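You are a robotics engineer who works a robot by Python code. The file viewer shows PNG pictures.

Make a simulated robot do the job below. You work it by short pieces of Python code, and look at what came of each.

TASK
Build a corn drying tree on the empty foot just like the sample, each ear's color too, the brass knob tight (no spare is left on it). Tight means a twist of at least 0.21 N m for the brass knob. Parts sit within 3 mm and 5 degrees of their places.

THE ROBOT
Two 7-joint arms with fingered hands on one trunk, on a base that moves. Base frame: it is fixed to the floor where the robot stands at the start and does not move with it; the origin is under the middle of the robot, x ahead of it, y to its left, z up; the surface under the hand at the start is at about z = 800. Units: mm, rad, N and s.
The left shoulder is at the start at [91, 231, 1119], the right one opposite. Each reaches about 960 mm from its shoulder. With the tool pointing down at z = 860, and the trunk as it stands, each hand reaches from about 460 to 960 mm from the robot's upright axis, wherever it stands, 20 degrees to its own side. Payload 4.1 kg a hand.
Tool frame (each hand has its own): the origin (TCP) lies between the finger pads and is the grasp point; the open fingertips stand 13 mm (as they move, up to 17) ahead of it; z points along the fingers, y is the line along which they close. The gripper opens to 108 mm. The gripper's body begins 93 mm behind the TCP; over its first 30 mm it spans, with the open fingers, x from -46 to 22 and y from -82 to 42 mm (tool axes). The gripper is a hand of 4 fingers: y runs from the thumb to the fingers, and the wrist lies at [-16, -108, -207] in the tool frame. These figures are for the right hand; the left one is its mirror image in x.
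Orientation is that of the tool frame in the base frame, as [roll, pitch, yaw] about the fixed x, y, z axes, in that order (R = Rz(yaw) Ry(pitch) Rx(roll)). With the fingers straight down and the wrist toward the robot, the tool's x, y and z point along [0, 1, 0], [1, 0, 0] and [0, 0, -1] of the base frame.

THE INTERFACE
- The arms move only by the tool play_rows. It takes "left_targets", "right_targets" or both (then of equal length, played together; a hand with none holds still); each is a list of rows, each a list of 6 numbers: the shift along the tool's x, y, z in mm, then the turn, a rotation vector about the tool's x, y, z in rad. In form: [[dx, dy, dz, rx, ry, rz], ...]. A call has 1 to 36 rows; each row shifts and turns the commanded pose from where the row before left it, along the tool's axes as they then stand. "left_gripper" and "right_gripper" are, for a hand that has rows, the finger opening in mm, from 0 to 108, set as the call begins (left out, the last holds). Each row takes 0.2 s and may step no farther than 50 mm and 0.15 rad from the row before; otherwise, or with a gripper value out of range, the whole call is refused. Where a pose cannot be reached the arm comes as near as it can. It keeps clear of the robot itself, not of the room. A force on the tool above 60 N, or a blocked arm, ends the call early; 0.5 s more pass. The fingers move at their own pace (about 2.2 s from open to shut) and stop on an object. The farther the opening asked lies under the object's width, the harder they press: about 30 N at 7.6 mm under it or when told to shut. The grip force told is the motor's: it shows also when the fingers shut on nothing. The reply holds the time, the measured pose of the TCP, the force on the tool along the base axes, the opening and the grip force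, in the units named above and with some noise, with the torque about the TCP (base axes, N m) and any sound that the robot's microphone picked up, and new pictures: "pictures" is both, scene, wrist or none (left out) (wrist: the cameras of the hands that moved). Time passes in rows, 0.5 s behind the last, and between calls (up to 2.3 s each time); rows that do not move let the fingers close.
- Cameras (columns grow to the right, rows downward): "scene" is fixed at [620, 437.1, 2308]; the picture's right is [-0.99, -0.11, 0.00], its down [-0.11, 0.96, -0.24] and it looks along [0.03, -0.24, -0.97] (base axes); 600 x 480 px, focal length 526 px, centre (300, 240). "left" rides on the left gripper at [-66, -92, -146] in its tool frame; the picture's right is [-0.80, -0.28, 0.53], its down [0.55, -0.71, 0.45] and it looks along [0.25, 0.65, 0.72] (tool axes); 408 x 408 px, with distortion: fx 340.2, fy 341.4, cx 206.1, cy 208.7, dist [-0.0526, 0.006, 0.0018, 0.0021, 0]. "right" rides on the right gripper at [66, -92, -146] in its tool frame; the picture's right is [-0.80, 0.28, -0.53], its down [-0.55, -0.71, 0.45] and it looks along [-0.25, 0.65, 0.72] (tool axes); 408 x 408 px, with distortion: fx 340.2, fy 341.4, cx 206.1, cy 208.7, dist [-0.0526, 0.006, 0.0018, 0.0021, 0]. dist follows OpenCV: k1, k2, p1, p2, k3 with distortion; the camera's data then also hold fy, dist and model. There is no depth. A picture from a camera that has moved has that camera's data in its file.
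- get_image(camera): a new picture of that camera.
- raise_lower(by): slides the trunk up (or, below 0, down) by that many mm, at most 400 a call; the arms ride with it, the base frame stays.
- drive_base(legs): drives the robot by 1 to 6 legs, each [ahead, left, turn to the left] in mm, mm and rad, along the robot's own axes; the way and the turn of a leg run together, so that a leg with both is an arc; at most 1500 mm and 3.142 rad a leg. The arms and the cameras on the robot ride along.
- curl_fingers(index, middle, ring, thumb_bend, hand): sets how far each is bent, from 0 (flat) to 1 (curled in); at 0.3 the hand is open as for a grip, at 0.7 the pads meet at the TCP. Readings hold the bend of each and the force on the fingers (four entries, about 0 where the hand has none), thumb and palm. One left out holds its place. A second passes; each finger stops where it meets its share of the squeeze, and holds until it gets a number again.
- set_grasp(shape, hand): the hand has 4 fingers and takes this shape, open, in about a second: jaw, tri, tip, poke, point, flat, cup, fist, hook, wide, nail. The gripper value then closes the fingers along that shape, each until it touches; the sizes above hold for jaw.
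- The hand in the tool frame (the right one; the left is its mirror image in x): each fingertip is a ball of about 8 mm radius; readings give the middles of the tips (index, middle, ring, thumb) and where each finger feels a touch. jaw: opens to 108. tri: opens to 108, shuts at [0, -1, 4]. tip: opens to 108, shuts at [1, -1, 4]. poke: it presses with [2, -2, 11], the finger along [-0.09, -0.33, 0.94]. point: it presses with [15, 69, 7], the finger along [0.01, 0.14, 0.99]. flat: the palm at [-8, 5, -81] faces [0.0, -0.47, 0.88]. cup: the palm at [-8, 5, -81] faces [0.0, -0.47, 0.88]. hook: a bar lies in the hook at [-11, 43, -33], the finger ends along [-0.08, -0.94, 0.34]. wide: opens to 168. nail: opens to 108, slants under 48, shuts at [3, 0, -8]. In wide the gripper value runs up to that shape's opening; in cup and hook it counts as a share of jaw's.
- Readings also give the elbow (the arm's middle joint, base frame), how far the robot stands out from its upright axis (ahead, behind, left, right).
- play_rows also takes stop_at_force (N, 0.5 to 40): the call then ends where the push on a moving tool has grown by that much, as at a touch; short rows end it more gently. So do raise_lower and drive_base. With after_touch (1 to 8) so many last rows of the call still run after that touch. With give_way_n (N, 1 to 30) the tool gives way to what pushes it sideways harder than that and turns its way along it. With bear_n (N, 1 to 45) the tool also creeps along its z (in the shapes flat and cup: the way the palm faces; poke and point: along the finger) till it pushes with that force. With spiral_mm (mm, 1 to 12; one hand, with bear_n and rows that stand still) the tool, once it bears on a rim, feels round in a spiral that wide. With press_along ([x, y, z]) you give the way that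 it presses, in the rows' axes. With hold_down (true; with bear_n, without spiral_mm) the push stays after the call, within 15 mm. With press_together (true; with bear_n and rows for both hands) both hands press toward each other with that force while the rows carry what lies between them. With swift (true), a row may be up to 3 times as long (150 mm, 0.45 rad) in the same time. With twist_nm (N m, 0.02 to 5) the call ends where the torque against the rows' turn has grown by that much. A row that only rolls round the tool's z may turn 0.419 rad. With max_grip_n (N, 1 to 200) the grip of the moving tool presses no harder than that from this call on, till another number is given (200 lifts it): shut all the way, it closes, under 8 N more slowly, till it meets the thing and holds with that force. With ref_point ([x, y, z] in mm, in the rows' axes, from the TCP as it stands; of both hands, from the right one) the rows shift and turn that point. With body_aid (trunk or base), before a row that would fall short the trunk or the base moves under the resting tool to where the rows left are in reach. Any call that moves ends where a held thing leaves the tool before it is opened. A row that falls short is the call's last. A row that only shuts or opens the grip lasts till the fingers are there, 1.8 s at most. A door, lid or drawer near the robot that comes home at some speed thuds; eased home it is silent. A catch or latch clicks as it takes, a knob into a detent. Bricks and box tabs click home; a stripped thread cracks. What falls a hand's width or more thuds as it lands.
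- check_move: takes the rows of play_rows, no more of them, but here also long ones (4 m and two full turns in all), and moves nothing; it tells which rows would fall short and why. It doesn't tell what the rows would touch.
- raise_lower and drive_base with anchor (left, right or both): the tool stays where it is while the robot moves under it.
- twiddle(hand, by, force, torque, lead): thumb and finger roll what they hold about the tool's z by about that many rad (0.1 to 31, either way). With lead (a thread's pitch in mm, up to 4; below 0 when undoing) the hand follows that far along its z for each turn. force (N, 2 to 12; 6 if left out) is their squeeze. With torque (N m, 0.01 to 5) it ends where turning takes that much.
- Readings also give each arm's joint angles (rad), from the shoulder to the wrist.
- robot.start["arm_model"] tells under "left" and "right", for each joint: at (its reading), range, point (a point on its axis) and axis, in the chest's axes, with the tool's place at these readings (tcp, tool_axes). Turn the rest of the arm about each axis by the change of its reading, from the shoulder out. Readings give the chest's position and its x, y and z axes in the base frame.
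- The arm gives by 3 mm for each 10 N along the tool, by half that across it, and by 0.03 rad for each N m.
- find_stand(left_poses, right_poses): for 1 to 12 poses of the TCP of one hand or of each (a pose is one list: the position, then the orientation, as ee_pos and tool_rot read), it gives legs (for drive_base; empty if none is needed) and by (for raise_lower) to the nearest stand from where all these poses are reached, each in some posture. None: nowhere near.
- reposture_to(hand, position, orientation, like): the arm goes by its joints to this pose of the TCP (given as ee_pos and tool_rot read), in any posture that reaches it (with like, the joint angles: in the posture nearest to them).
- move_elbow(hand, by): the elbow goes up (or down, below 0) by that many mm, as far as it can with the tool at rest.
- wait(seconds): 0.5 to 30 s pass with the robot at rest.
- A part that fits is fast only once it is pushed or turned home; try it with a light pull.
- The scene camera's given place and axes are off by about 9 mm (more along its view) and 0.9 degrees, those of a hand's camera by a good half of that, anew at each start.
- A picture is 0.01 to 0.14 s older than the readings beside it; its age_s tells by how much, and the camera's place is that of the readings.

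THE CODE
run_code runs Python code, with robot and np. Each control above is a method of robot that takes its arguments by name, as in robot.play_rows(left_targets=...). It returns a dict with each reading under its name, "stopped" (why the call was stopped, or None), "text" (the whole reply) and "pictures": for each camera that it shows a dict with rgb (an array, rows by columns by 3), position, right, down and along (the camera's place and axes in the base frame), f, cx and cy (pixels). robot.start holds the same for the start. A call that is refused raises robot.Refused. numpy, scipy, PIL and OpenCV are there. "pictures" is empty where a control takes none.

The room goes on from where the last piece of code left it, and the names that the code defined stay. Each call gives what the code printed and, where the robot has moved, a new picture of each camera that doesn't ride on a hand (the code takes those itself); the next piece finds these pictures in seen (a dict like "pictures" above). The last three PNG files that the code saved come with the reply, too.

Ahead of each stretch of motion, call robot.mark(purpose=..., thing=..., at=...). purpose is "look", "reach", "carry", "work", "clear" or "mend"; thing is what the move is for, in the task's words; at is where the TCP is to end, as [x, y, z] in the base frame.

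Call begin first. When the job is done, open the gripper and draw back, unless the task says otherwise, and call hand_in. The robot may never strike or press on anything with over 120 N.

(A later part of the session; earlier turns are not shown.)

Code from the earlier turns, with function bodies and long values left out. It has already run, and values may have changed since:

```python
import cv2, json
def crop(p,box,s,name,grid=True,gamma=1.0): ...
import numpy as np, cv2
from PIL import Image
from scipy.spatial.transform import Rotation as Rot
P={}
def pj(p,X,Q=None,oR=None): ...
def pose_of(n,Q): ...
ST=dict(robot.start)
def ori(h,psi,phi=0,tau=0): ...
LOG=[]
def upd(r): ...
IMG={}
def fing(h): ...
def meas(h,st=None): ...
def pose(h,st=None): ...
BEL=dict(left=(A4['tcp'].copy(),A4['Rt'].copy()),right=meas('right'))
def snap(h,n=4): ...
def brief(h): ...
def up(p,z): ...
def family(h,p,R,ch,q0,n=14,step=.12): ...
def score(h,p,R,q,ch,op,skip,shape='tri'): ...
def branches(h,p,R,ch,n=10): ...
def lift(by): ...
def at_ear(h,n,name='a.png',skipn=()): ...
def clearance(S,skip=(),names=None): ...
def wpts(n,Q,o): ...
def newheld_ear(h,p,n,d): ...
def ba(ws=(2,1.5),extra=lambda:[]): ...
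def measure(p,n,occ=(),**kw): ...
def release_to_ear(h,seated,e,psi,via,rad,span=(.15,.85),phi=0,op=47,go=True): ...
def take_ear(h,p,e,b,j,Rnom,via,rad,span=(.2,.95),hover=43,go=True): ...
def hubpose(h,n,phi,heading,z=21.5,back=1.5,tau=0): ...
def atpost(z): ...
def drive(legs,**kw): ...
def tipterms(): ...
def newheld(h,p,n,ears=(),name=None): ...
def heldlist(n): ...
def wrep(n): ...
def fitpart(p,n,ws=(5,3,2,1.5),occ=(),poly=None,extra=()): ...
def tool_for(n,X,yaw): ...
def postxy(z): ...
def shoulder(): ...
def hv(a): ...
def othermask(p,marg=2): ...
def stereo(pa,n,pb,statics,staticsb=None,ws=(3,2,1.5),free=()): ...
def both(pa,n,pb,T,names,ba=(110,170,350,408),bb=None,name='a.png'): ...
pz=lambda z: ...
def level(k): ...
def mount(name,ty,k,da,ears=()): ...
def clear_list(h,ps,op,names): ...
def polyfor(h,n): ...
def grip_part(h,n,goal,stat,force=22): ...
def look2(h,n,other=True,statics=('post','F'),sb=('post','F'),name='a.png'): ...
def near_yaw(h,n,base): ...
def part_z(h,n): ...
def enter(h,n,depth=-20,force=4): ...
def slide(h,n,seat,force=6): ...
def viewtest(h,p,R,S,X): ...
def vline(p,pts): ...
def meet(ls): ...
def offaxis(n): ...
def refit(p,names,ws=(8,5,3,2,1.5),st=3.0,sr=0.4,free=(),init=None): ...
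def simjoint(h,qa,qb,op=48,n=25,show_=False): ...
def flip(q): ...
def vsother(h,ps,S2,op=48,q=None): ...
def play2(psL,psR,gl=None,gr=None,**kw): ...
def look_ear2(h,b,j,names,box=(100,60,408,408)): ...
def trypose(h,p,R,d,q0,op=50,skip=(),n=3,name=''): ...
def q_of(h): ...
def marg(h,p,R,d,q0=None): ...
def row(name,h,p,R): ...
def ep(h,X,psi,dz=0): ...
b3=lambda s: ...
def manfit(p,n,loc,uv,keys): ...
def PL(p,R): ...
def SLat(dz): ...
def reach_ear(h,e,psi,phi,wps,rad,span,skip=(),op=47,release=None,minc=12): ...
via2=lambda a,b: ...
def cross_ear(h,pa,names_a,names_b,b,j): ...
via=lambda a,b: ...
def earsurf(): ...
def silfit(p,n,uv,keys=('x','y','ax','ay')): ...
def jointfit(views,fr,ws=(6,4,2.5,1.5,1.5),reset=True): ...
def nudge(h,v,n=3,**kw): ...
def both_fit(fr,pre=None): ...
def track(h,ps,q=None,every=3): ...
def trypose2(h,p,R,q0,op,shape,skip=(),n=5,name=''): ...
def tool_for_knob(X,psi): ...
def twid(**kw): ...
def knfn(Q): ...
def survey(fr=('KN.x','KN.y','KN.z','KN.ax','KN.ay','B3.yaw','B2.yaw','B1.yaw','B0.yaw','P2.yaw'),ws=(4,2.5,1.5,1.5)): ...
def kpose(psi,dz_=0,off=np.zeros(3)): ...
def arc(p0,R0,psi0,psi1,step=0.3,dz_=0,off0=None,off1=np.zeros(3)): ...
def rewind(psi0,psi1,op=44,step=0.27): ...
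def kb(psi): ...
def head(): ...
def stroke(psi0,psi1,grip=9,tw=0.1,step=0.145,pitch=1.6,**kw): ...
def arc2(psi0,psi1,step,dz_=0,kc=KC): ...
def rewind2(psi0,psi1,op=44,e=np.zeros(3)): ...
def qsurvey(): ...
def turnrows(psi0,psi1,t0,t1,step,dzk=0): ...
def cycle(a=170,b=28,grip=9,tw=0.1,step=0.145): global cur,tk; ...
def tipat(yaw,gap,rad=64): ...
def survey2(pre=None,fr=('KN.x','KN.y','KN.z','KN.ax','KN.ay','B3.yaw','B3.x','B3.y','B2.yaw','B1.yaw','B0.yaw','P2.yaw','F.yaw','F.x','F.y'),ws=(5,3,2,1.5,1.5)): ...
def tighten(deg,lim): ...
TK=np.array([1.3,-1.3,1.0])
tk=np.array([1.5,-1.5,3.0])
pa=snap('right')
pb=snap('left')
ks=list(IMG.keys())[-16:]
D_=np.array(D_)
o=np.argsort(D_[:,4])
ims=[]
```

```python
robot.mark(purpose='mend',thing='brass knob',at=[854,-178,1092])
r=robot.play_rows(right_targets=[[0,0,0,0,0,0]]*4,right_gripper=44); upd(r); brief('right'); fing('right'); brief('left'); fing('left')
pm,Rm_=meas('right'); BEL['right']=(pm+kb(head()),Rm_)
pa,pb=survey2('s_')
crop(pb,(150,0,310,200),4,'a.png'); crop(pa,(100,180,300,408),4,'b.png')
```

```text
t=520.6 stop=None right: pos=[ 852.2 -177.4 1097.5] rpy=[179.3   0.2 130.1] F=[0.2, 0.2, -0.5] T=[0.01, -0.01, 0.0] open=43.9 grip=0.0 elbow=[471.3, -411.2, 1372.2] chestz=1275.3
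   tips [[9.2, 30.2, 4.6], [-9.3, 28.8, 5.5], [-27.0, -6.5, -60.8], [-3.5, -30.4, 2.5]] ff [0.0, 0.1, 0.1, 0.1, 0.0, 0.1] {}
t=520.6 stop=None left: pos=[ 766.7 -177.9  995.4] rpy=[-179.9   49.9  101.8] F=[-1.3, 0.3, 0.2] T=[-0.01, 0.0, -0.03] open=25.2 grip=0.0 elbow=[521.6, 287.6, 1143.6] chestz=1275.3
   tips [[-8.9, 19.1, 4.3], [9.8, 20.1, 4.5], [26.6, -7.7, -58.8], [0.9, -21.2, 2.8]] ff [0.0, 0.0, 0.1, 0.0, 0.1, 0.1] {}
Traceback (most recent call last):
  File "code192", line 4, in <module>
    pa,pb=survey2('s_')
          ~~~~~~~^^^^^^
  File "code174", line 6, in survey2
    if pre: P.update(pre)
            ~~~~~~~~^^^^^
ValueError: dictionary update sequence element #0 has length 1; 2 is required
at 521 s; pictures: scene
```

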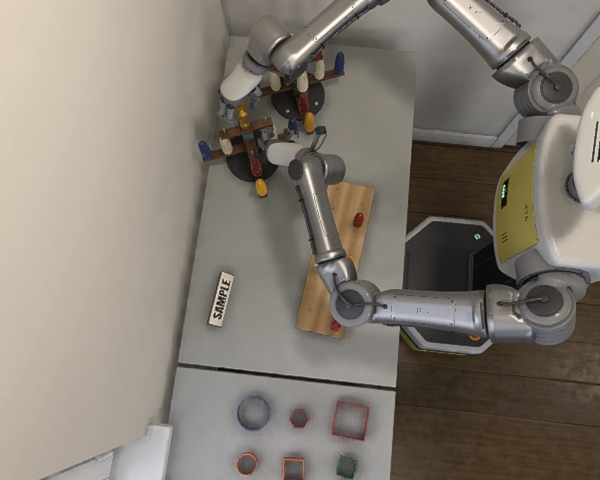

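```python
pa,pb=survey2(None)
crop(pb,(150,0,310,200),4,'a.png'); crop(pa,(100,180,300,408),4,'b.png')
print(pose('right')[0],meas('right')[0],BEL['right'][0], TK, tk, pose_of('KN')[0])
```

```text
i186: tx=0.61(0.35) ty=0.53(0.19) tz=-1.86(0.28) rx=-0.10(0.04) ry=-0.09(0.06) rz=0.13(0.09)
i187: tx=-0.18(0.28) ty=-0.77(0.18) tz=-0.02(0.11) rx=0.13(0.03) ry=0.09(0.03) rz=0.05(0.08)
KN: x=-0.59(0.19) y=-0.08(0.09) z=0.84(0.12) ax=-0.00(0.09) ay=-0.84(0.20)
B3: yaw=0.90(0.54) x=0.26(0.12) y=-0.13(0.08)
B2: yaw=-0.71(0.55)
B1: yaw=-0.36(0.53)
B0: yaw=-0.93(0.54)
P2: yaw=-0.63(0.95)
F: yaw=21.40(0.53) x=854.79(0.28) y=-179.54(0.12)
rms 0.53 1011
knob head in tool [-2.83 -0.26  8.54] | abs yaws [np.float64(-0.93), np.float64(-0.36), np.float64(-0.71), np.float64(0.9)]
Traceback (most recent call last):
  File "code193", line 3, in <module>
    print(pose('right')[0],meas('right')[0],BEL['right'][0], TK, tk, pose_of('KN')[0])
                                                                     ~~~~~~~^^^^^^
TypeError: pose_of() missing 1 required positional argument: 'Q'
at 521 s; pictures: a.png, b.png
```

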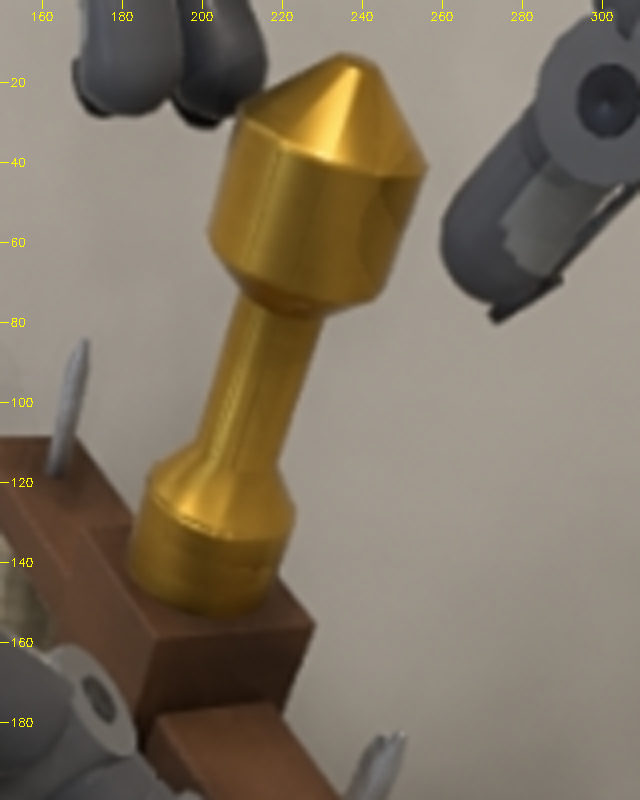

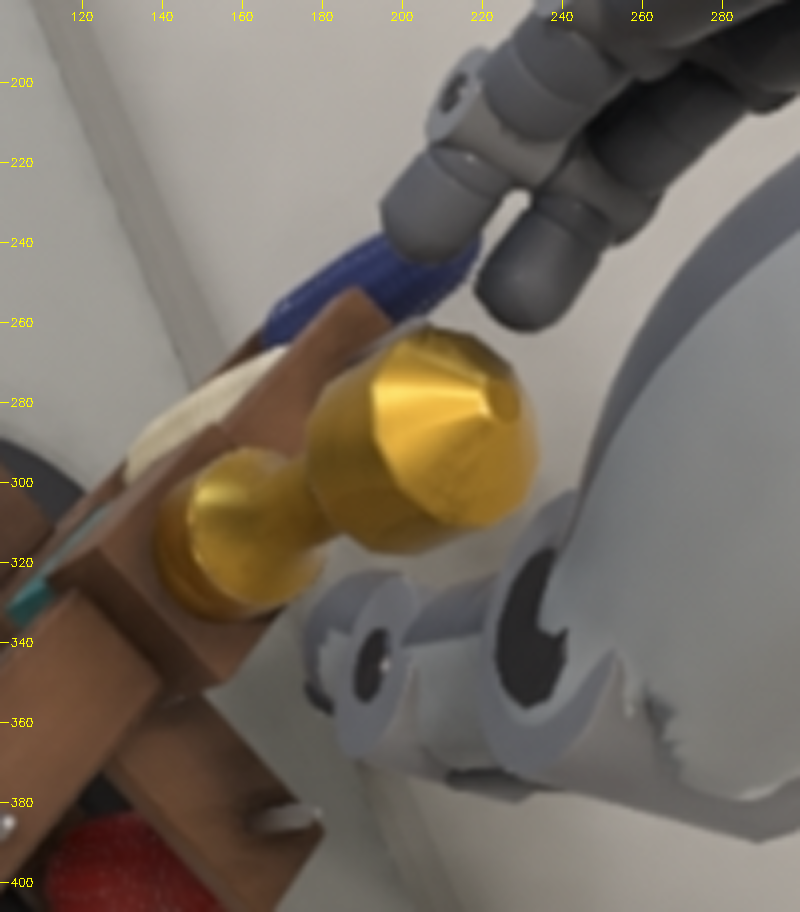

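```python
print(TK,tk)
def knobhead():
    o,Rk_=pose_of('KN',P)[:2] if isinstance(pose_of('KN',P),tuple) else (pose_of('KN',P)[:3,3],pose_of('KN',P)[:3,:3])
    return o+Rk_@np.array([0,0,65.])
print(knobhead())
def krows(psi0,psi1,t0,t1,step,push=0):
    """rows that turn the tool about the upright knob axis; head goes from t0 to t1 in the tool; bias change removed"""
    n=max(1,int(np.ceil(abs(psi1-psi0)/step)))
    R0_=meas('right')[1]; H=np.zeros(3); out=[]
    pp=H-R0_@np.array(t0)-kb(psi0); Rp_=R0_
    Rv=ori('right',psi0,0,0)
    er=Rot.from_matrix(R0_@Rv.T).as_rotvec()
    for i in range(1,n+1):
        s_=i/n; ps_=psi0+(psi1-psi0)*s_; t_=np.array(t0)+(np.array(t1)-np.array(t0))*s_
        Ri=Rot.from_rotvec(er*(1-s_)).as_matrix()@ori('right',ps_,0,0)
        pi=H-Ri@t_-kb(ps_)
        out.append(list(Rp_.T@(pi-pp))+list(Rot.from_matrix(Rp_.T@Ri).as_rotvec())); pp,Rp_=pi,Ri
    return [[float(x) for x in r] for r in out]
print(head(), ori('right',130,0,0), meas('right')[1])
rows=krows(head(),165,[-2.83,-0.26,8.54],[1.5,-0.3,5.0],9); print(np.round(rows,3))
print(robot.check_move(right_targets=rows)['text'][:300])
```

```text
[ 1.3 -1.3  1. ] [ 1.5 -1.5  3. ]
[ 853.25 -179.61 1086.13]
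130.06141949469688 [[-0.64  0.77  0.  ]
 [ 0.77  0.64  0.  ]
 [ 0.    0.   -1.  ]] [[-0.64  0.77  0.01]
 [ 0.77  0.64  0.  ]
 [-0.    0.01 -1.  ]]
[[-1.09 -0.5   0.92  0.    0.   -0.15]
 [-1.04 -0.34  0.93  0.    0.   -0.15]
 [-0.98 -0.17  0.93  0.    0.   -0.15]
 [-0.93 -0.    0.93  0.    0.   -0.15]]
every row is in reach
right fingertips at the last pose, as now bent (base frame): [[858.0, -151.0, 1081.0], [875.0, -157.0, 1080.0], [883.0, -196.0, 1146.0], [854.0, -212.0, 1083.0]]
at 521 s; pictures: scene
```

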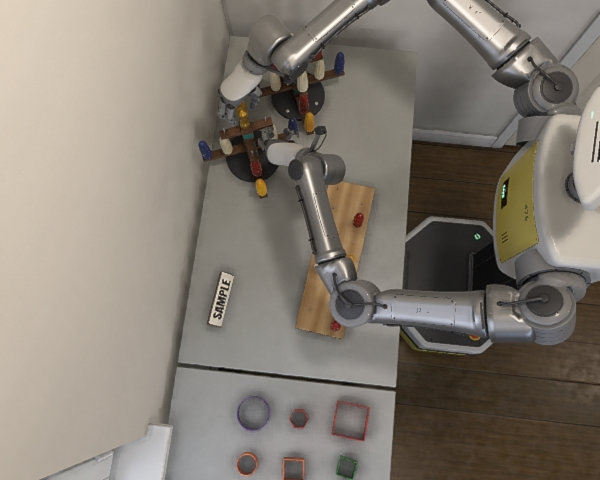

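```python
c_=robot.check_move(right_targets=[[0,0,0,0,0,0]]); print(c_['text'][:600])
pm,Rm_=meas('right'); print(np.round([pm+Rm_@np.array(t) for t in ST['right_fingertips']],1))
c_=robot.check_move(left_targets=[[0,0,0,0,0,0]]); print(c_['text'][:600])
pm,Rm_=meas('left'); print(np.round([pm+Rm_@np.array(t) for t in ST['left_fingertips']],1))
print(LOG[-1]['text'][:200]); print(LOG[-4]['text']); 
```

```text
every row is in reach
right fingertips at the last pose, as now bent (base frame): [[874.0, -153.0, 1085.0], [885.0, -168.0, 1084.0], [868.0, -204.0, 1149.0], [835.0, -201.0, 1086.0]]
[[ 869.4 -150.9 1093.2]
 [ 880.3 -166.  1092.4]
 [ 863.9 -202.5 1158.3]
 [ 831.2 -199.6 1094.7]]
every row is in reach
left fingertips at the last pose, as now bent (base frame): [[787.0, -184.0, 999.0], [786.0, -171.0, 984.0], [746.0, -118.0, 1012.0], [746.0, -185.0, 992.0]]
[[ 787.2 -182.9  999.4]
 [ 785.8 -171.   985. ]
 [ 746.7 -118.6 1012.9]
 [ 746.2 -183.7  992.9]]
time_s: 520.6
left_ee_pos: [766.7, -177.9, 995.4]
left_tool_rot: [-3.139, 0.871, 1.776]
left_ft_force: [-1.3, 0.3, 0.2]
left_mean force: [-0.31, 0.51, 0.01]
left_wrist_torque: [-0.01, 0.0, -0.03]
left
time_s: 514.6
left_ee_pos: [767.1, -178.4, 995.2]
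left_tool_rot: [-3.139, 0.871, 1.776]
left_ft_force: [-0.8, 1.5, 0.3]
left_mean force: [-1.04, 2.0, -0.21]
left_wrist_torque: [-0.02, -0.01, -0.01]
left_opening: 24.7
left_grasp_force: 0.0
left_shape: tri
left_bend: [0.61, 0.61, 0.95, 0.6]
left_finger forces: [1.7, 0.0, 0.1, 0.1, 0.1, 0.1]
left_fingertips: [[-8.6, 20.1, 4.6], [9.8, 20.1, 4.5], [26.6, -7.7, -58.8], [0.9, -21.2, 2.8]]
left_touch: [[-14.1, 21.3, 13.2], -, -, -]
left_joint angles: [1.155, 0.258, -1.061, 1.361, -2.73, 0.866, -1.178]
left_elbow: [521.7, 286.9, 1142.6]
right_ee_pos: [856.0, -178.3, 1093.1]
right_tool_rot: [3.136, 0.007, 2.613]
right_ft_force: [3.4, 2.2, 6.1]
right_mean force: [1.33, 0.45, 2.72]
right_wrist_torque: [0.02, 0.01, -0.07]
right_opening: 0.0
right_grasp_force: 0.1
right_shape: tri
right_bend: [0.59, 0.6, 0.95, 0.7]
right_finger forces: [0.0, 0.0, 0.0, 0.0, 0.1, 0.1]
right_fingertips: [[12.5, 17.3, 6.7], [-10.4, 17.8, 8.2], [-26.9, -6.8, -60.5], [-1.3, -21.5, 7.4]]
right_joint angles: [1.477, 0.981, -1.372, 1.314, 2.007, -0.92, -0.529]
right_elbow: [486.2, -397.0, 1338.7]
right joints allow a turn about the tool's z of: [2.967, -0.698]
trunk travel left (down, up): [-783.0, 157.0]
robot x, y, heading: [75.1, 50.6, 0.006]
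stands out: [837.0, 289.0, 318.0, 525.0]
chest position: [83.4, 49.9, 1276.3]
chest axes: [[1.0, 0.0016, -0.0047], [-0.0016, 1.0, 0.0005], [0.0047, -0.0005, 1.0]]
at 521 s; pictures: scene
```

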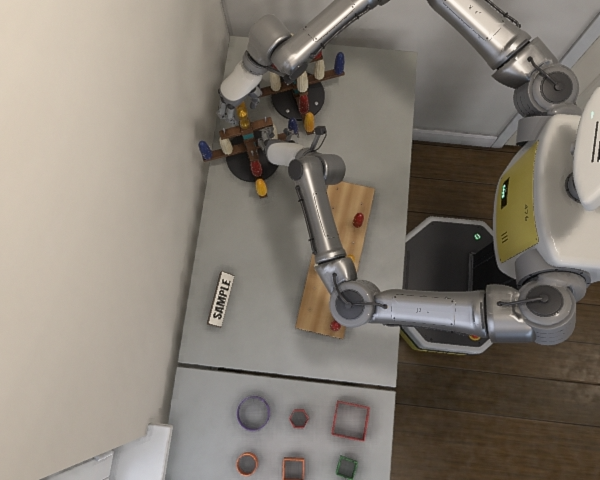

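```python
rows=krows(head(),165,[1.3,-2.5,0.5],[1.5,-0.3,5.0],9)
robot.mark(purpose='reach',thing='brass knob',at=[854,-180,1092])
r=robot.play_rows(right_targets=rows); upd(r); brief('right'); fing('right')
def cmdoff(h='right'):
    import re
    t=robot.check_move(**{h+'_targets':[[0,0,0,0,0,0]]})['text']
    a=np.array(json.loads(t[t.index('[['):t.index(']]')+2])); pm,Rm_=meas(h)
    return (a-np.array([pm+Rm_@np.array(x) for x in ST[h+'_fingertips']])).mean(0)
print('cmd-meas',cmdoff())
pm,Rm_=meas('right'); BEL['right']=(pm+kb(head()),Rm_)
pa,pb=survey2(None)
crop(pb,(150,0,310,200),4,'a.png'); crop(pa,(100,180,300,408),4,'b.png')
```

```text
t=521.9 stop=None right: pos=[ 856.  -180.8 1093.2] rpy=[-179.8    0.   164.9] F=[-0.2, -0.6, 0.8] T=[-0.01, 0.04, 0.04] open=43.9 grip=0.2 elbow=[505.9, -371.1, 1321.2] chestz=1276.3
   tips [[9.2, 30.2, 4.6], [-9.3, 28.8, 5.5], [-27.0, -6.5, -60.8], [-3.5, -30.4, 2.5]] ff [0.1, 0.0, 0.0, 0.0, 0.0, 0.1] {}
cmd-meas [-1.34 -0.08  0.27]
i188: tx=-0.05(0.32) ty=1.62(0.23) tz=-2.69(0.27) rx=-0.29(0.05) ry=-0.07(0.05) rz=0.21(0.09)
i189: tx=0.08(0.28) ty=-0.20(0.19) tz=-0.42(0.11) rx=0.06(0.03) ry=0.10(0.03) rz=0.06(0.08)
KN: x=-0.25(0.15) y=-0.14(0.10) z=0.58(0.10) ax=-0.09(0.09) ay=-0.76(0.14)
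B3: yaw=0.84(0.55) x=0.42(0.10) y=0.06(0.08)
B2: yaw=-0.25(0.55)
B1: yaw=-0.37(0.55)
B0: yaw=-0.87(0.55)
F: yaw=21.46(0.54) x=854.70(0.28) y=-179.69(0.12)
rms 0.52 995
knob head in tool [ 1.5  -0.98  3.96] | abs yaws [np.float64(-0.81), np.float64(-0.31), np.float64(-0.19), np.float64(0.91)]
at 522 s; pictures: scene, a.png, b.png
```

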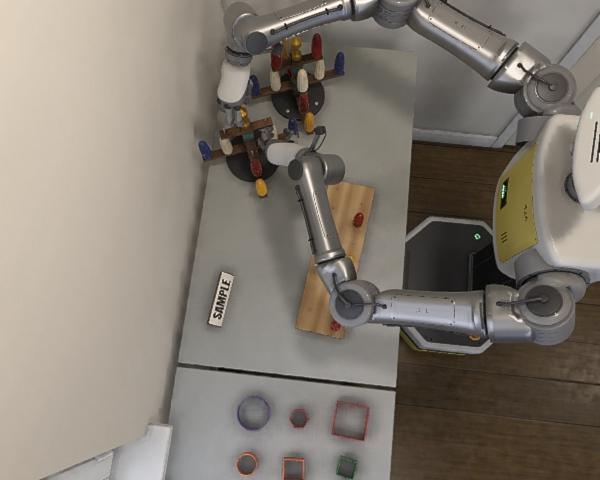

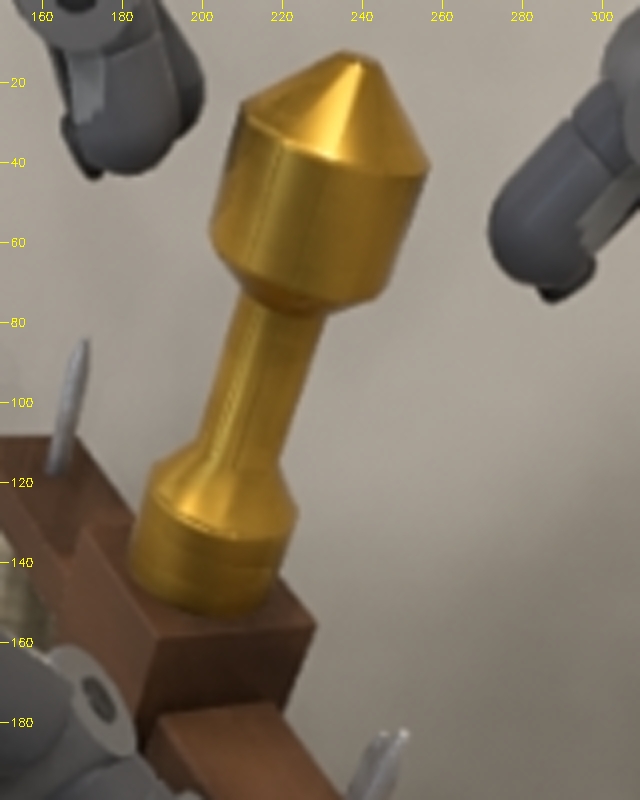

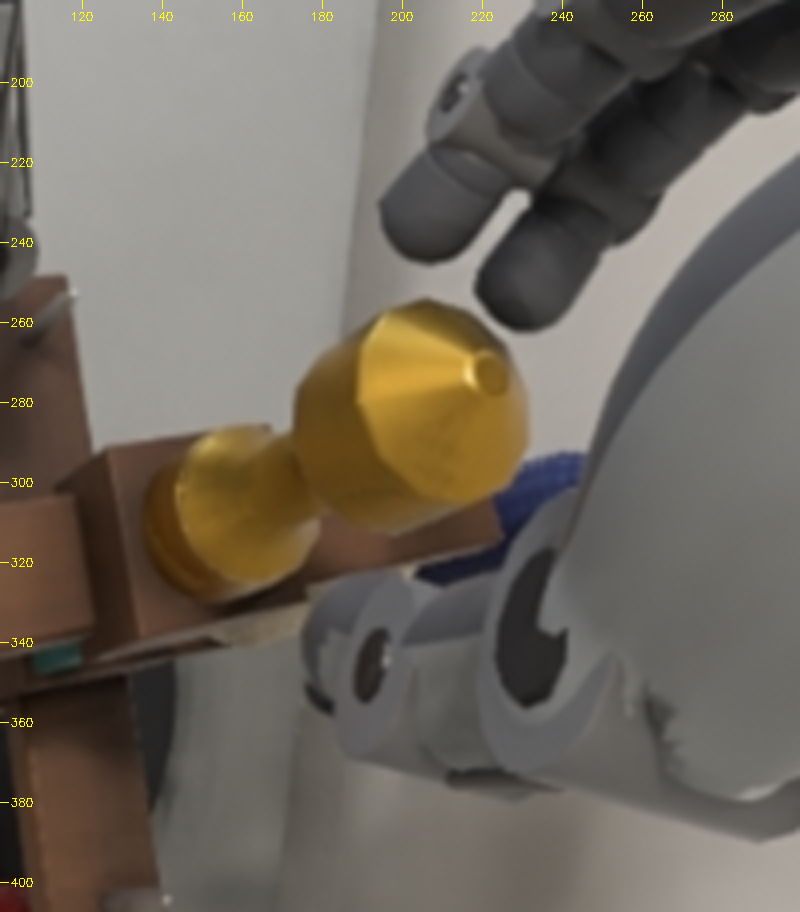

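```python
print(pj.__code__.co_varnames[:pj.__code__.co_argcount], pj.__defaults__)
pm,Rm_=meas('right'); print('BEL',BEL['right'][0],'meas',pm,'head',knobhead())
def drawtips(p,poses,name,box=(150,0,310,110),s=8):
    a=cv2.resize(np.asarray(p['rgb'])[box[1]:box[3],box[0]:box[2]].astype(np.uint8),None,fx=s,fy=s,interpolation=cv2.INTER_CUBIC).copy()
    for (o,R_),col in zip(poses,[(255,0,0),(0,255,0)]):
        for i in (0,1,3):
            X=o+R_@np.array(ST['right_fingertips'][i]); uv=np.array(pj(p,X[None],P)).reshape(-1)[:2]
            dpt=np.linalg.norm(X-p['position']); c=((uv-np.array(box[:2])+0.5)*s).astype(int)
            cv2.circle(a,tuple(int(x) for x in c),int(8*340/dpt*s*1.12),col,1); cv2.circle(a,tuple(int(x) for x in c),3,col,-1)
    Image.fromarray(a).save(name)
drawtips(pb,[(BEL['right']),(pm+kb(head()),Rm_)],'a.png')
```

```text
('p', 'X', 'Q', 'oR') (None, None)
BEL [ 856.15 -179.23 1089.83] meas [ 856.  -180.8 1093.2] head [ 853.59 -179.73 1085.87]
at 522 s; pictures: a.png
```

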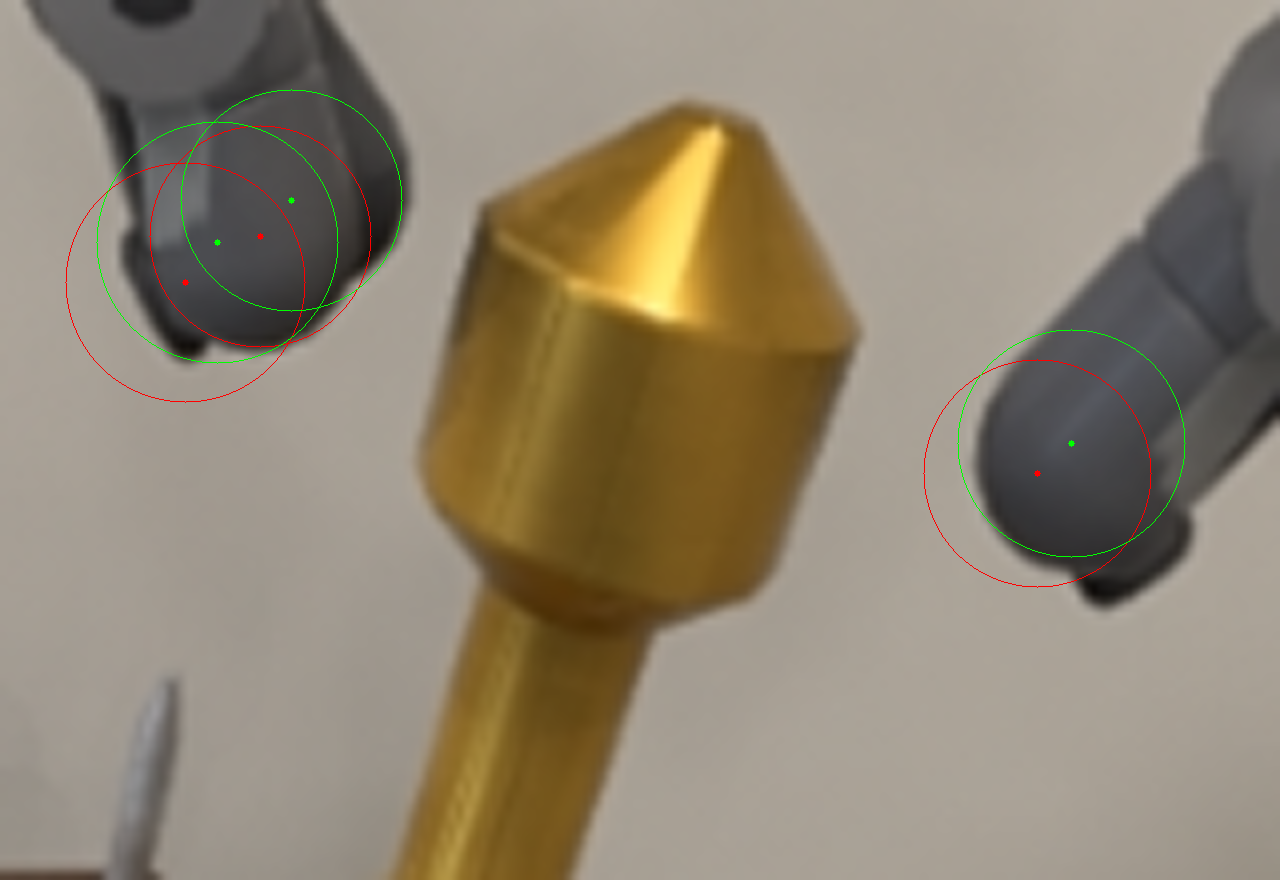

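```python
robot.mark(purpose='work',thing='brass knob',at=[856,-179,1092])
r=robot.play_rows(right_targets=[[-0.3,0.9,0.4,0,0,0]]*2+[[0,0,0,0,0,0]]*5,right_gripper=8,max_grip_n=18); upd(r); brief('right'); fing('right'); print(r['stopped'], r.get('right_mean force'), ST['right_bend'])
def circ3():
    t=np.array([ST['right_fingertips'][i][:2] for i in (0,1,3)]); A_=2*(t[1:]-t[0]); b_=(t[1:]**2).sum(1)-(t[0]**2).sum(); c=np.linalg.solve(A_,b_); return c,np.linalg.norm(t[0]-c)
print(circ3(), 'cmd-meas',cmdoff())
pb=snap('left'); crop(pb,(150,0,310,110),7,'a.png')
```

```text
t=523.7 stop=None right: pos=[ 856.9 -179.2 1090.6] rpy=[-179.8    0.1  164.8] F=[1.3, 2.2, -0.3] T=[0.04, -0.01, 0.05] open=19.8 grip=13.5 elbow=[503.1, -371.9, 1322.4] chestz=1276.3
   tips [[10.5, 16.3, 3.6], [-9.1, 16.9, 5.2], [-26.8, -5.4, -68.7], [-1.7, -19.1, 2.7]] ff [7.3, 8.6, 0.1, 0.0, 14.3, 0.0] {'right_touch': [[7.0, 11.6, 4.6], [-7.5, 12.7, 4.7], None, [0.3, -14.0, 3.3]]}
None [1.21, 1.08, 0.18] [0.64, 0.63, 1.0, 0.61]
(array([0.19, 0.05]), np.float64(19.243117926064045)) cmd-meas [-1.26 -0.17  2.35]
at 524 s; pictures: scene, a.png
```

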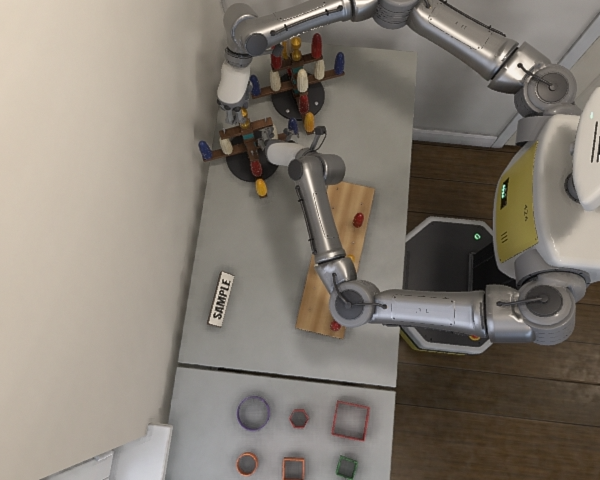

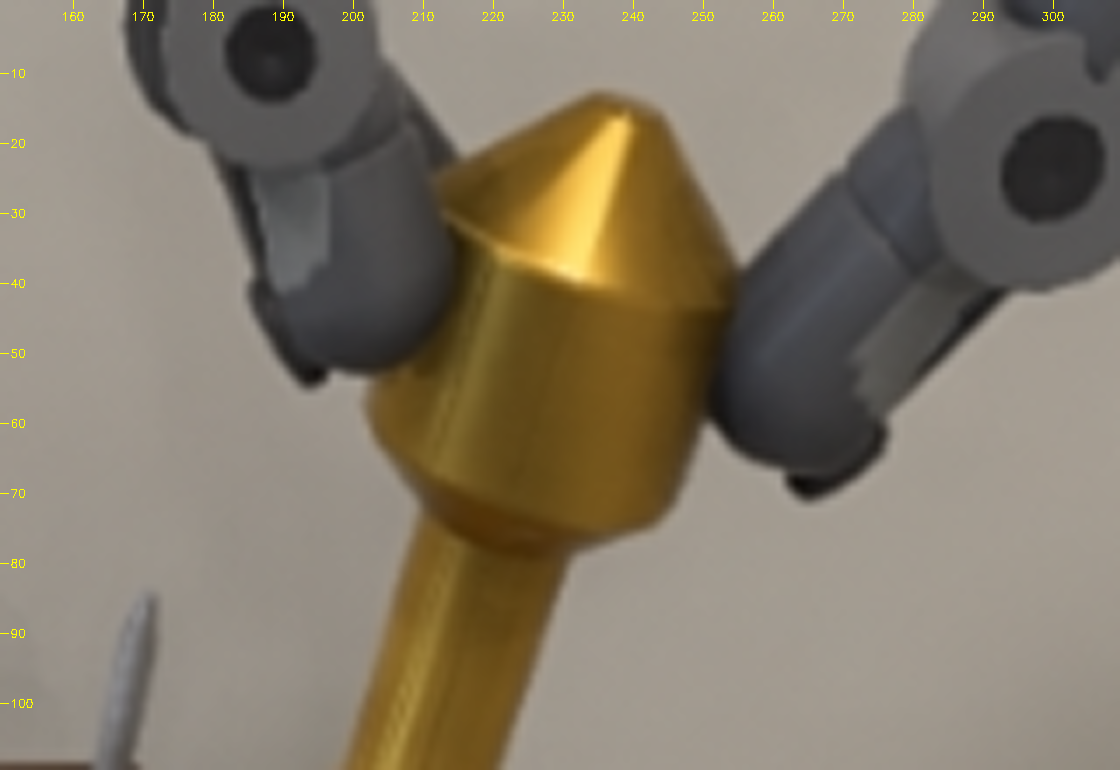

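```python
r=robot.play_rows(right_targets=[[0,0,0,0,0,0]]*3,max_grip_n=23); upd(r); brief('right'); fing('right'); print(r['stopped'], r.get('right_mean force'), ST['right_bend'])
print(circ3(), 'cmd-meas',cmdoff())
pb=snap('left'); crop(pb,(150,0,310,110),7,'a.png')
```

```text
t=524.8 stop=None right: pos=[ 856.9 -179.2 1090.7] rpy=[-179.9    0.1  164.8] F=[2.8, 1.8, 0.3] T=[0.09, 0.0, 0.01] open=18.6 grip=22.9 elbow=[503.1, -371.9, 1322.4] chestz=1276.3
   tips [[10.5, 16.3, 3.6], [-9.1, 16.9, 5.2], [-26.9, -4.5, -70.6], [-1.7, -19.1, 2.7]] ff [8.4, 11.5, 0.1, 0.0, 16.7, 0.0] {'right_touch': [[7.0, 12.4, 4.0], [-6.4, 12.0, 4.3], None, [0.5, -13.7, 2.8]]}
None [1.02, 1.79, 0.11] [0.64, 0.63, 1.0, 0.61]
(array([0.19, 0.05]), np.float64(19.243117926064045)) cmd-meas [-1.08 -0.11  2.27]
at 525 s; pictures: scene, a.png
```

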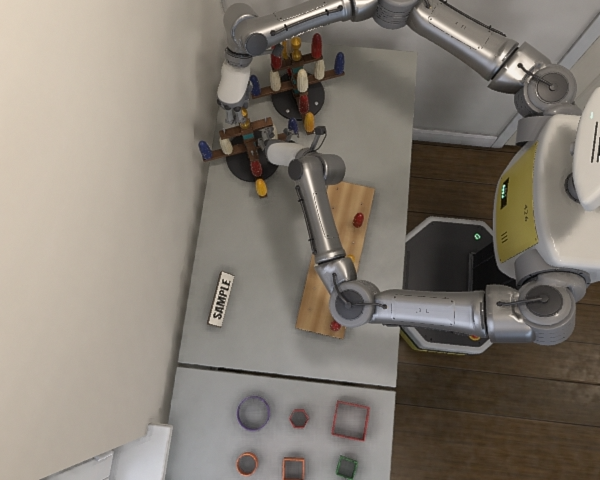

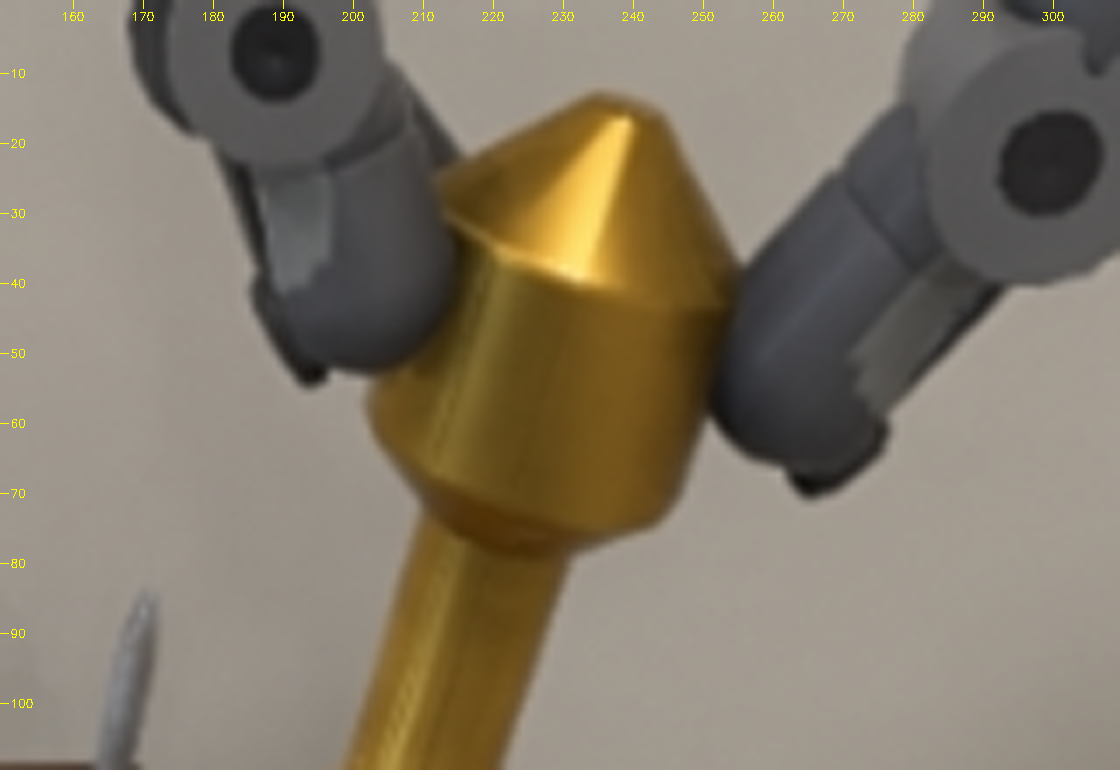

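```python
r=robot.play_rows(right_targets=[[0,0,0,0,0,0]]*2,max_grip_n=28); upd(r); brief('right'); fing('right'); print(r['stopped'], r.get('right_mean force'), ST['right_bend'])
ff=ST['right_finger forces']
if r['stopped'] is None and ff[4]>15 and ff[0]>5 and ff[1]>5 and ST['right_opening']>14:
    c,_=circ3()
    rows=krows(head(),head()-35,[c[0],c[1],4],[c[0]+1.2,c[1]+0.3,4],3.5)
    robot.mark(purpose='work',thing='brass knob',at=[856,-178,1091])
    r=robot.play_rows(right_targets=rows+[[0,0,0,0,0,0]]*0,twist_nm=0.30); upd(r); brief('right'); fing('right'); print(r['stopped'], ST['right_bend']); brief('left'); fing('left')
    print(circ3(), 'cmd-meas',cmdoff())
pb=snap('left'); crop(pb,(150,0,310,110),7,'a.png')
```

```text
t=525.7 stop=None right: pos=[ 856.5 -179.4 1090.6] rpy=[-179.9    0.1  164.8] F=[-2.5, 1.2, 0.4] T=[0.02, 0.0, 0.13] open=17.8 grip=27.7 elbow=[504.4, -367.8, 1323.4] chestz=1274.9
   tips [[9.5, 16.0, 4.3], [-11.1, 15.4, 4.5], [-26.9, -4.5, -70.6], [-1.7, -19.1, 2.7]] ff [14.4, 11.3, 0.0, 0.1, 24.7, 0.1] {'left_touch': [[-14.9, 20.1, 13.5], None, None, None], 'right_touch': [[7.2, 12.0, 4.2], [-8.2, 11.5, 3.4], None, [-0.4, -13.2, 2.8]]}
None [0.82, 1.76, 0.04] [0.64, 0.64, 1.0, 0.61]
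t=528.2 stop=None right: pos=[ 857.1 -178.3 1092.7] rpy=[-179.5    0.   130.1] F=[-4.8, 3.4, -0.8] T=[0.04, 0.03, 0.26] open=16.5 grip=28.2 elbow=[476.0, -404.2, 1367.8] chestz=1276.5
   tips [[9.5, 16.0, 4.3], [-9.5, 16.5, 4.7], [-26.9, -4.5, -70.6], [-1.7, -19.1, 2.7]] ff [15.6, 13.5, 0.0, 0.0, 24.6, 0.0] {'left_touch': [[-14.1, 20.1, 13.2], None, None, None], 'right_touch': [[6.6, 11.6, 3.9], [-7.7, 11.0, 5.3], None, [-1.0, -14.0, 3.1]]}
None [0.64, 0.63, 1.0, 0.61]
t=528.2 stop=None left: pos=[ 766.4 -176.4  995.6] rpy=[-180.    49.9  101.8] F=[0.2, 2.4, 0.3] T=[-0.02, -0.06, 0.01] open=25.2 grip=0.1 elbow=[521.6, 287.6, 1143.6] chestz=1276.5
   tips [[-8.9, 19.1, 4.3], [9.8, 20.1, 4.5], [26.6, -7.7, -58.8], [0.9, -21.2, 2.8]] ff [2.1, 0.0, 0.0, 0.0, 0.0, 0.0] {'left_touch': [[-14.1, 20.1, 13.2], None, None, None], 'right_touch': [[6.6, 11.6, 3.9], [-7.7, 11.0, 5.3], None, [-1.0, -14.0, 3.1]]}
(array([-0.43, -0.17]), np.float64(18.974716787100544)) cmd-meas [-0.   -1.24  0.34]
at 528 s; pictures: scene, a.png
```

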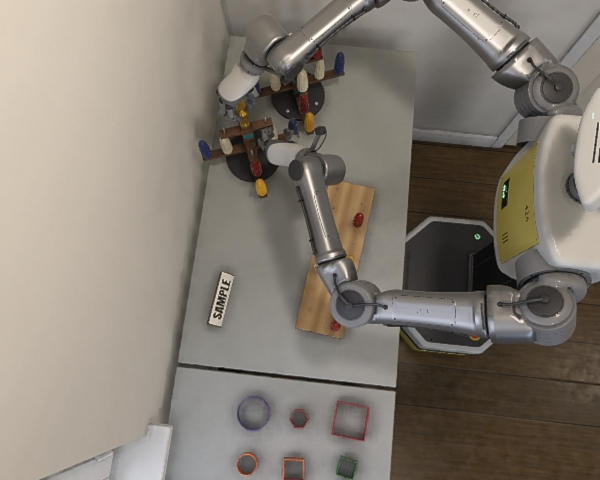

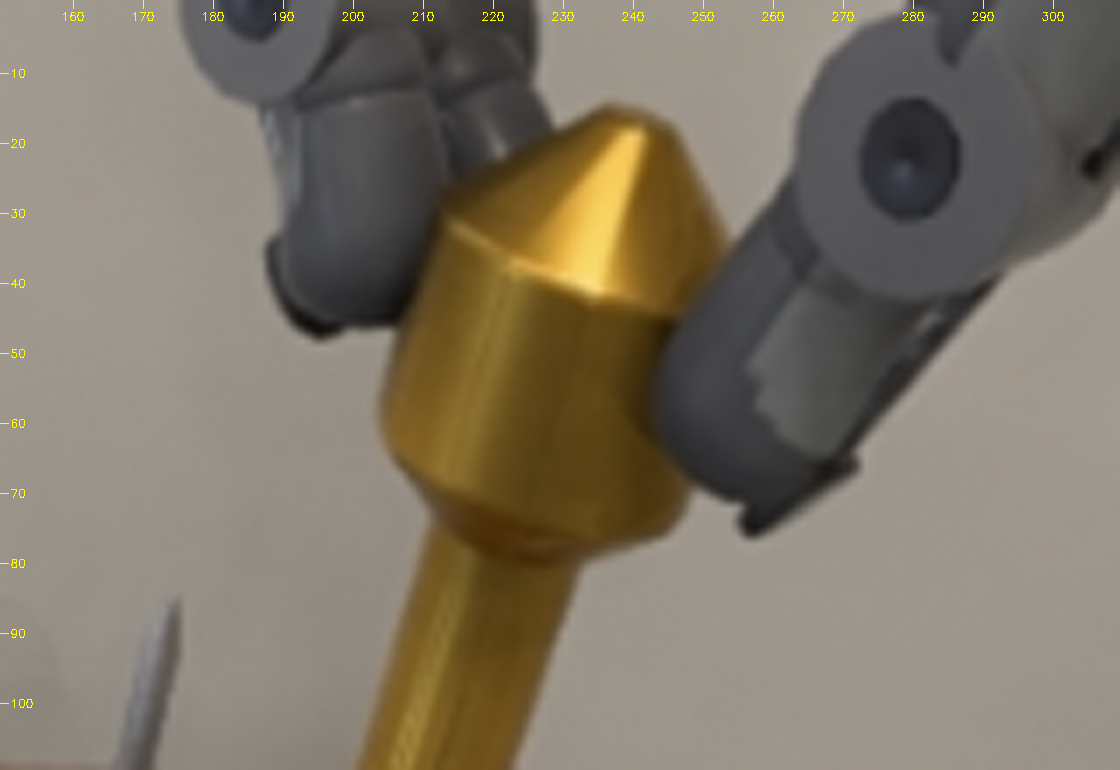

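```python
c,_=circ3()
rows=krows(head(),head()-18,[c[0],c[1],4],[c[0]+0.8,c[1],3.3],3.0)
robot.mark(purpose='work',thing='brass knob',at=[857,-178,1092])
r=robot.play_rows(right_targets=rows,twist_nm=0.10); upd(r); brief('right'); fing('right'); print(r['stopped'], ST['right_bend']); brief('left')
Ts=[r['right_wrist_torque'][2]]
for i in range(3):
    r=robot.wait(seconds=0.5); upd(r); Ts.append(r['right_wrist_torque'][2])
print(Ts,np.mean(Ts), r['right_ft_force'], circ3(), [k for k in r if 'sound' in k or 'hear' in k])
pb=snap('left'); crop(pb,(150,0,310,110),7,'a.png')
```

```text
t=529.9 stop=None right: pos=[ 857.9 -179.5 1092. ] rpy=[179.9  -0.1 112.5] F=[-4.9, 3.1, -0.2] T=[-0.02, 0.06, 0.31] open=16.5 grip=28.3 elbow=[469.4, -401.6, 1388.5] chestz=1272.5
   tips [[9.4, 15.0, 4.5], [-9.5, 16.5, 4.7], [-26.9, -4.5, -70.6], [-1.7, -19.1, 2.7]] ff [15.6, 11.2, 0.0, 0.0, 25.0, 0.0] {'left_touch': [[-14.2, 19.9, 12.7], None, None, None], 'right_touch': [[6.9, 11.7, 4.0], [-6.6, 12.4, 5.0], None, [-0.4, -13.9, 3.7]]}
None [0.65, 0.64, 1.0, 0.61]
t=529.9 stop=None left: pos=[ 766.2 -176.   995.3] rpy=[-179.9   49.9  101.9] F=[-1.0, 2.5, -1.4] T=[0.01, 0.04, 0.04] open=25.2 grip=0.0 elbow=[523.7, 286.9, 1140.8] chestz=1272.5
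[0.31, 0.29, 0.27, 0.14] 0.2525 [-5.8, 2.9, -0.5] (array([-0.79, -0.85]), np.float64(18.84690079841871)) []
at 531 s; pictures: scene, a.png
```

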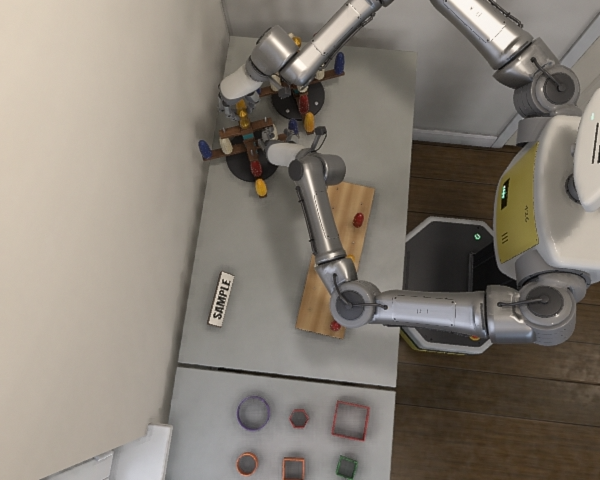

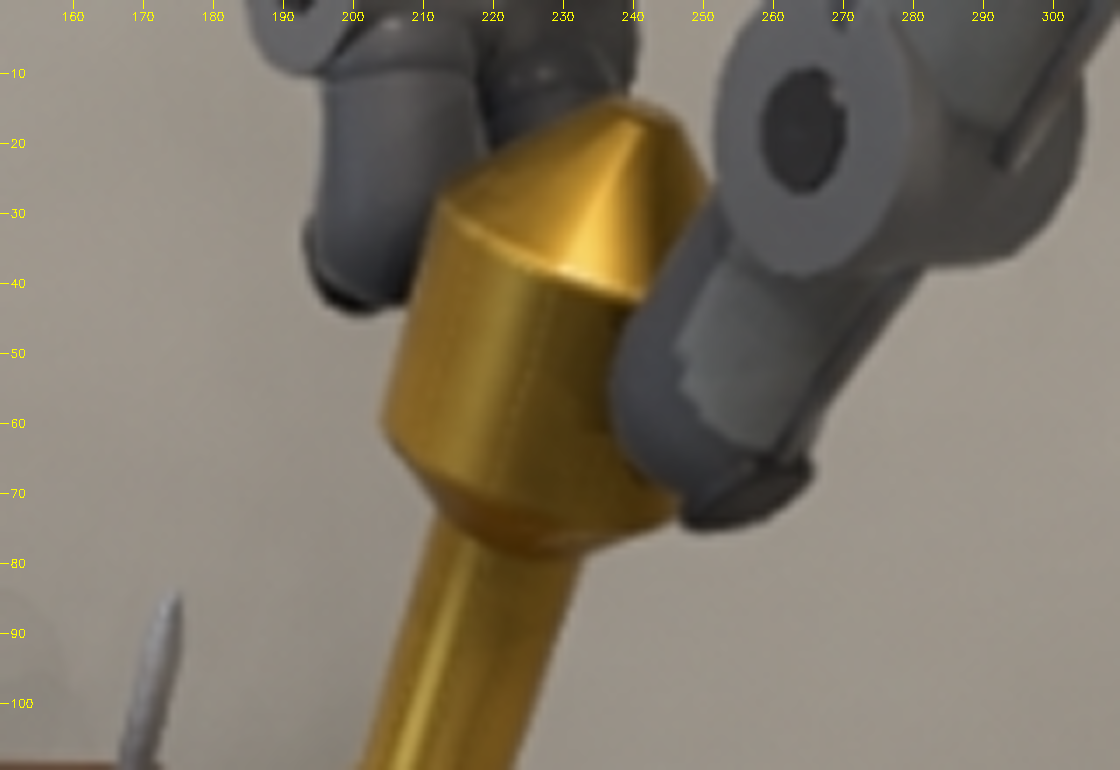

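```python
r=robot.play_rows(right_targets=[[0,0,0,0,0,0]]*1,max_grip_n=31); upd(r); brief('right'); fing('right')
ff=ST['right_finger forces']
if r['stopped'] is None and ff[4]>18 and ff[0]>6 and ff[1]>6 and ST['right_opening']>12:
    c,_=circ3()
    rows=krows(head(),head()-21,[c[0],c[1],4],[c[0]+1.0,c[1],3.6],3.0)
    robot.mark(purpose='work',thing='brass knob',at=[857,-178,1092])
    r=robot.play_rows(right_targets=rows,twist_nm=0.17); upd(r); brief('right'); fing('right'); print(r['stopped'], ST['right_bend']); brief('left')
    Ts=[r['right_wrist_torque'][2]]
    r=robot.wait(seconds=0.5); upd(r); Ts.append(r['right_wrist_torque'][2])
    print(Ts, r['right_ft_force'], circ3()); print([l for l in LOG[-2]['text'].split('\n') if 'sound' in l or 'heard' in l or 'crack' in l])
pb=snap('left'); crop(pb,(150,0,310,110),7,'a.png')
```

```text
t=532.1 stop=None right: pos=[ 857.6 -179.  1092.7] rpy=[179.6  -0.1 111.9] F=[-7.0, 1.9, 0.6] T=[0.03, -0.05, -0.05] open=13.1 grip=27.7 elbow=[469.9, -402.9, 1389.2] chestz=1272.7
   tips [[10.9, 13.0, 4.4], [-16.0, 9.0, 3.2], [-26.9, -4.5, -70.6], [-0.2, -14.4, 2.5]] ff [12.6, 9.5, 0.1, 0.0, 27.9, 0.0] {'left_touch': [[-14.1, 20.6, 13.1], None, None, None], 'right_touch': [[8.4, 10.6, 4.4], [-12.3, 6.6, 8.3], None, [0.7, -14.3, 2.2]]}
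t=533.4 stop=stopped in row 5 (right hand): the torque grew by the amount right: pos=[ 859.5 -184.3 1093.8] rpy=[179.7   0.3 103.4] F=[-1.4, -3.0, -0.6] T=[-0.05, -0.05, 0.12] open=13.1 grip=22.4 elbow=[471.1, -399.3, 1390.8] chestz=1273.2
   tips [[9.2, 14.9, 5.1], [-9.9, 11.0, 3.5], [-26.9, -4.5, -70.6], [0.0, -15.9, 1.4]] ff [12.6, 8.3, 0.0, 0.0, 19.7, 0.1] {'left_touch': [[-14.6, 19.4, 12.3], None, None, None], 'right_touch': [[8.5, 13.0, 3.2], [-5.3, 6.5, 10.9], None, [0.9, -14.2, 1.3]]}
stopped in row 5 (right hand): the torque grew by the amount asked; the commanded pose is now the measured one [0.65, 0.68, 1.0, 0.63]
t=533.4 stop=stopped in row 5 (right hand): the torque grew by the amount left: pos=[ 765.8 -177.4  995.5] rpy=[-179.9   49.9  101.9] F=[-0.8, 2.1, -0.3] T=[-0.02, 0.01, 0.01] open=24.3 grip=0.0 elbow=[522.2, 289.8, 1140.3] chestz=1273.2
[0.12, 0.08] [-0.9, -2.2, -1.0] (array([2.25, 0.2 ]), np.float64(16.257886005069555))
[]
at 534 s; pictures: scene, a.png
```

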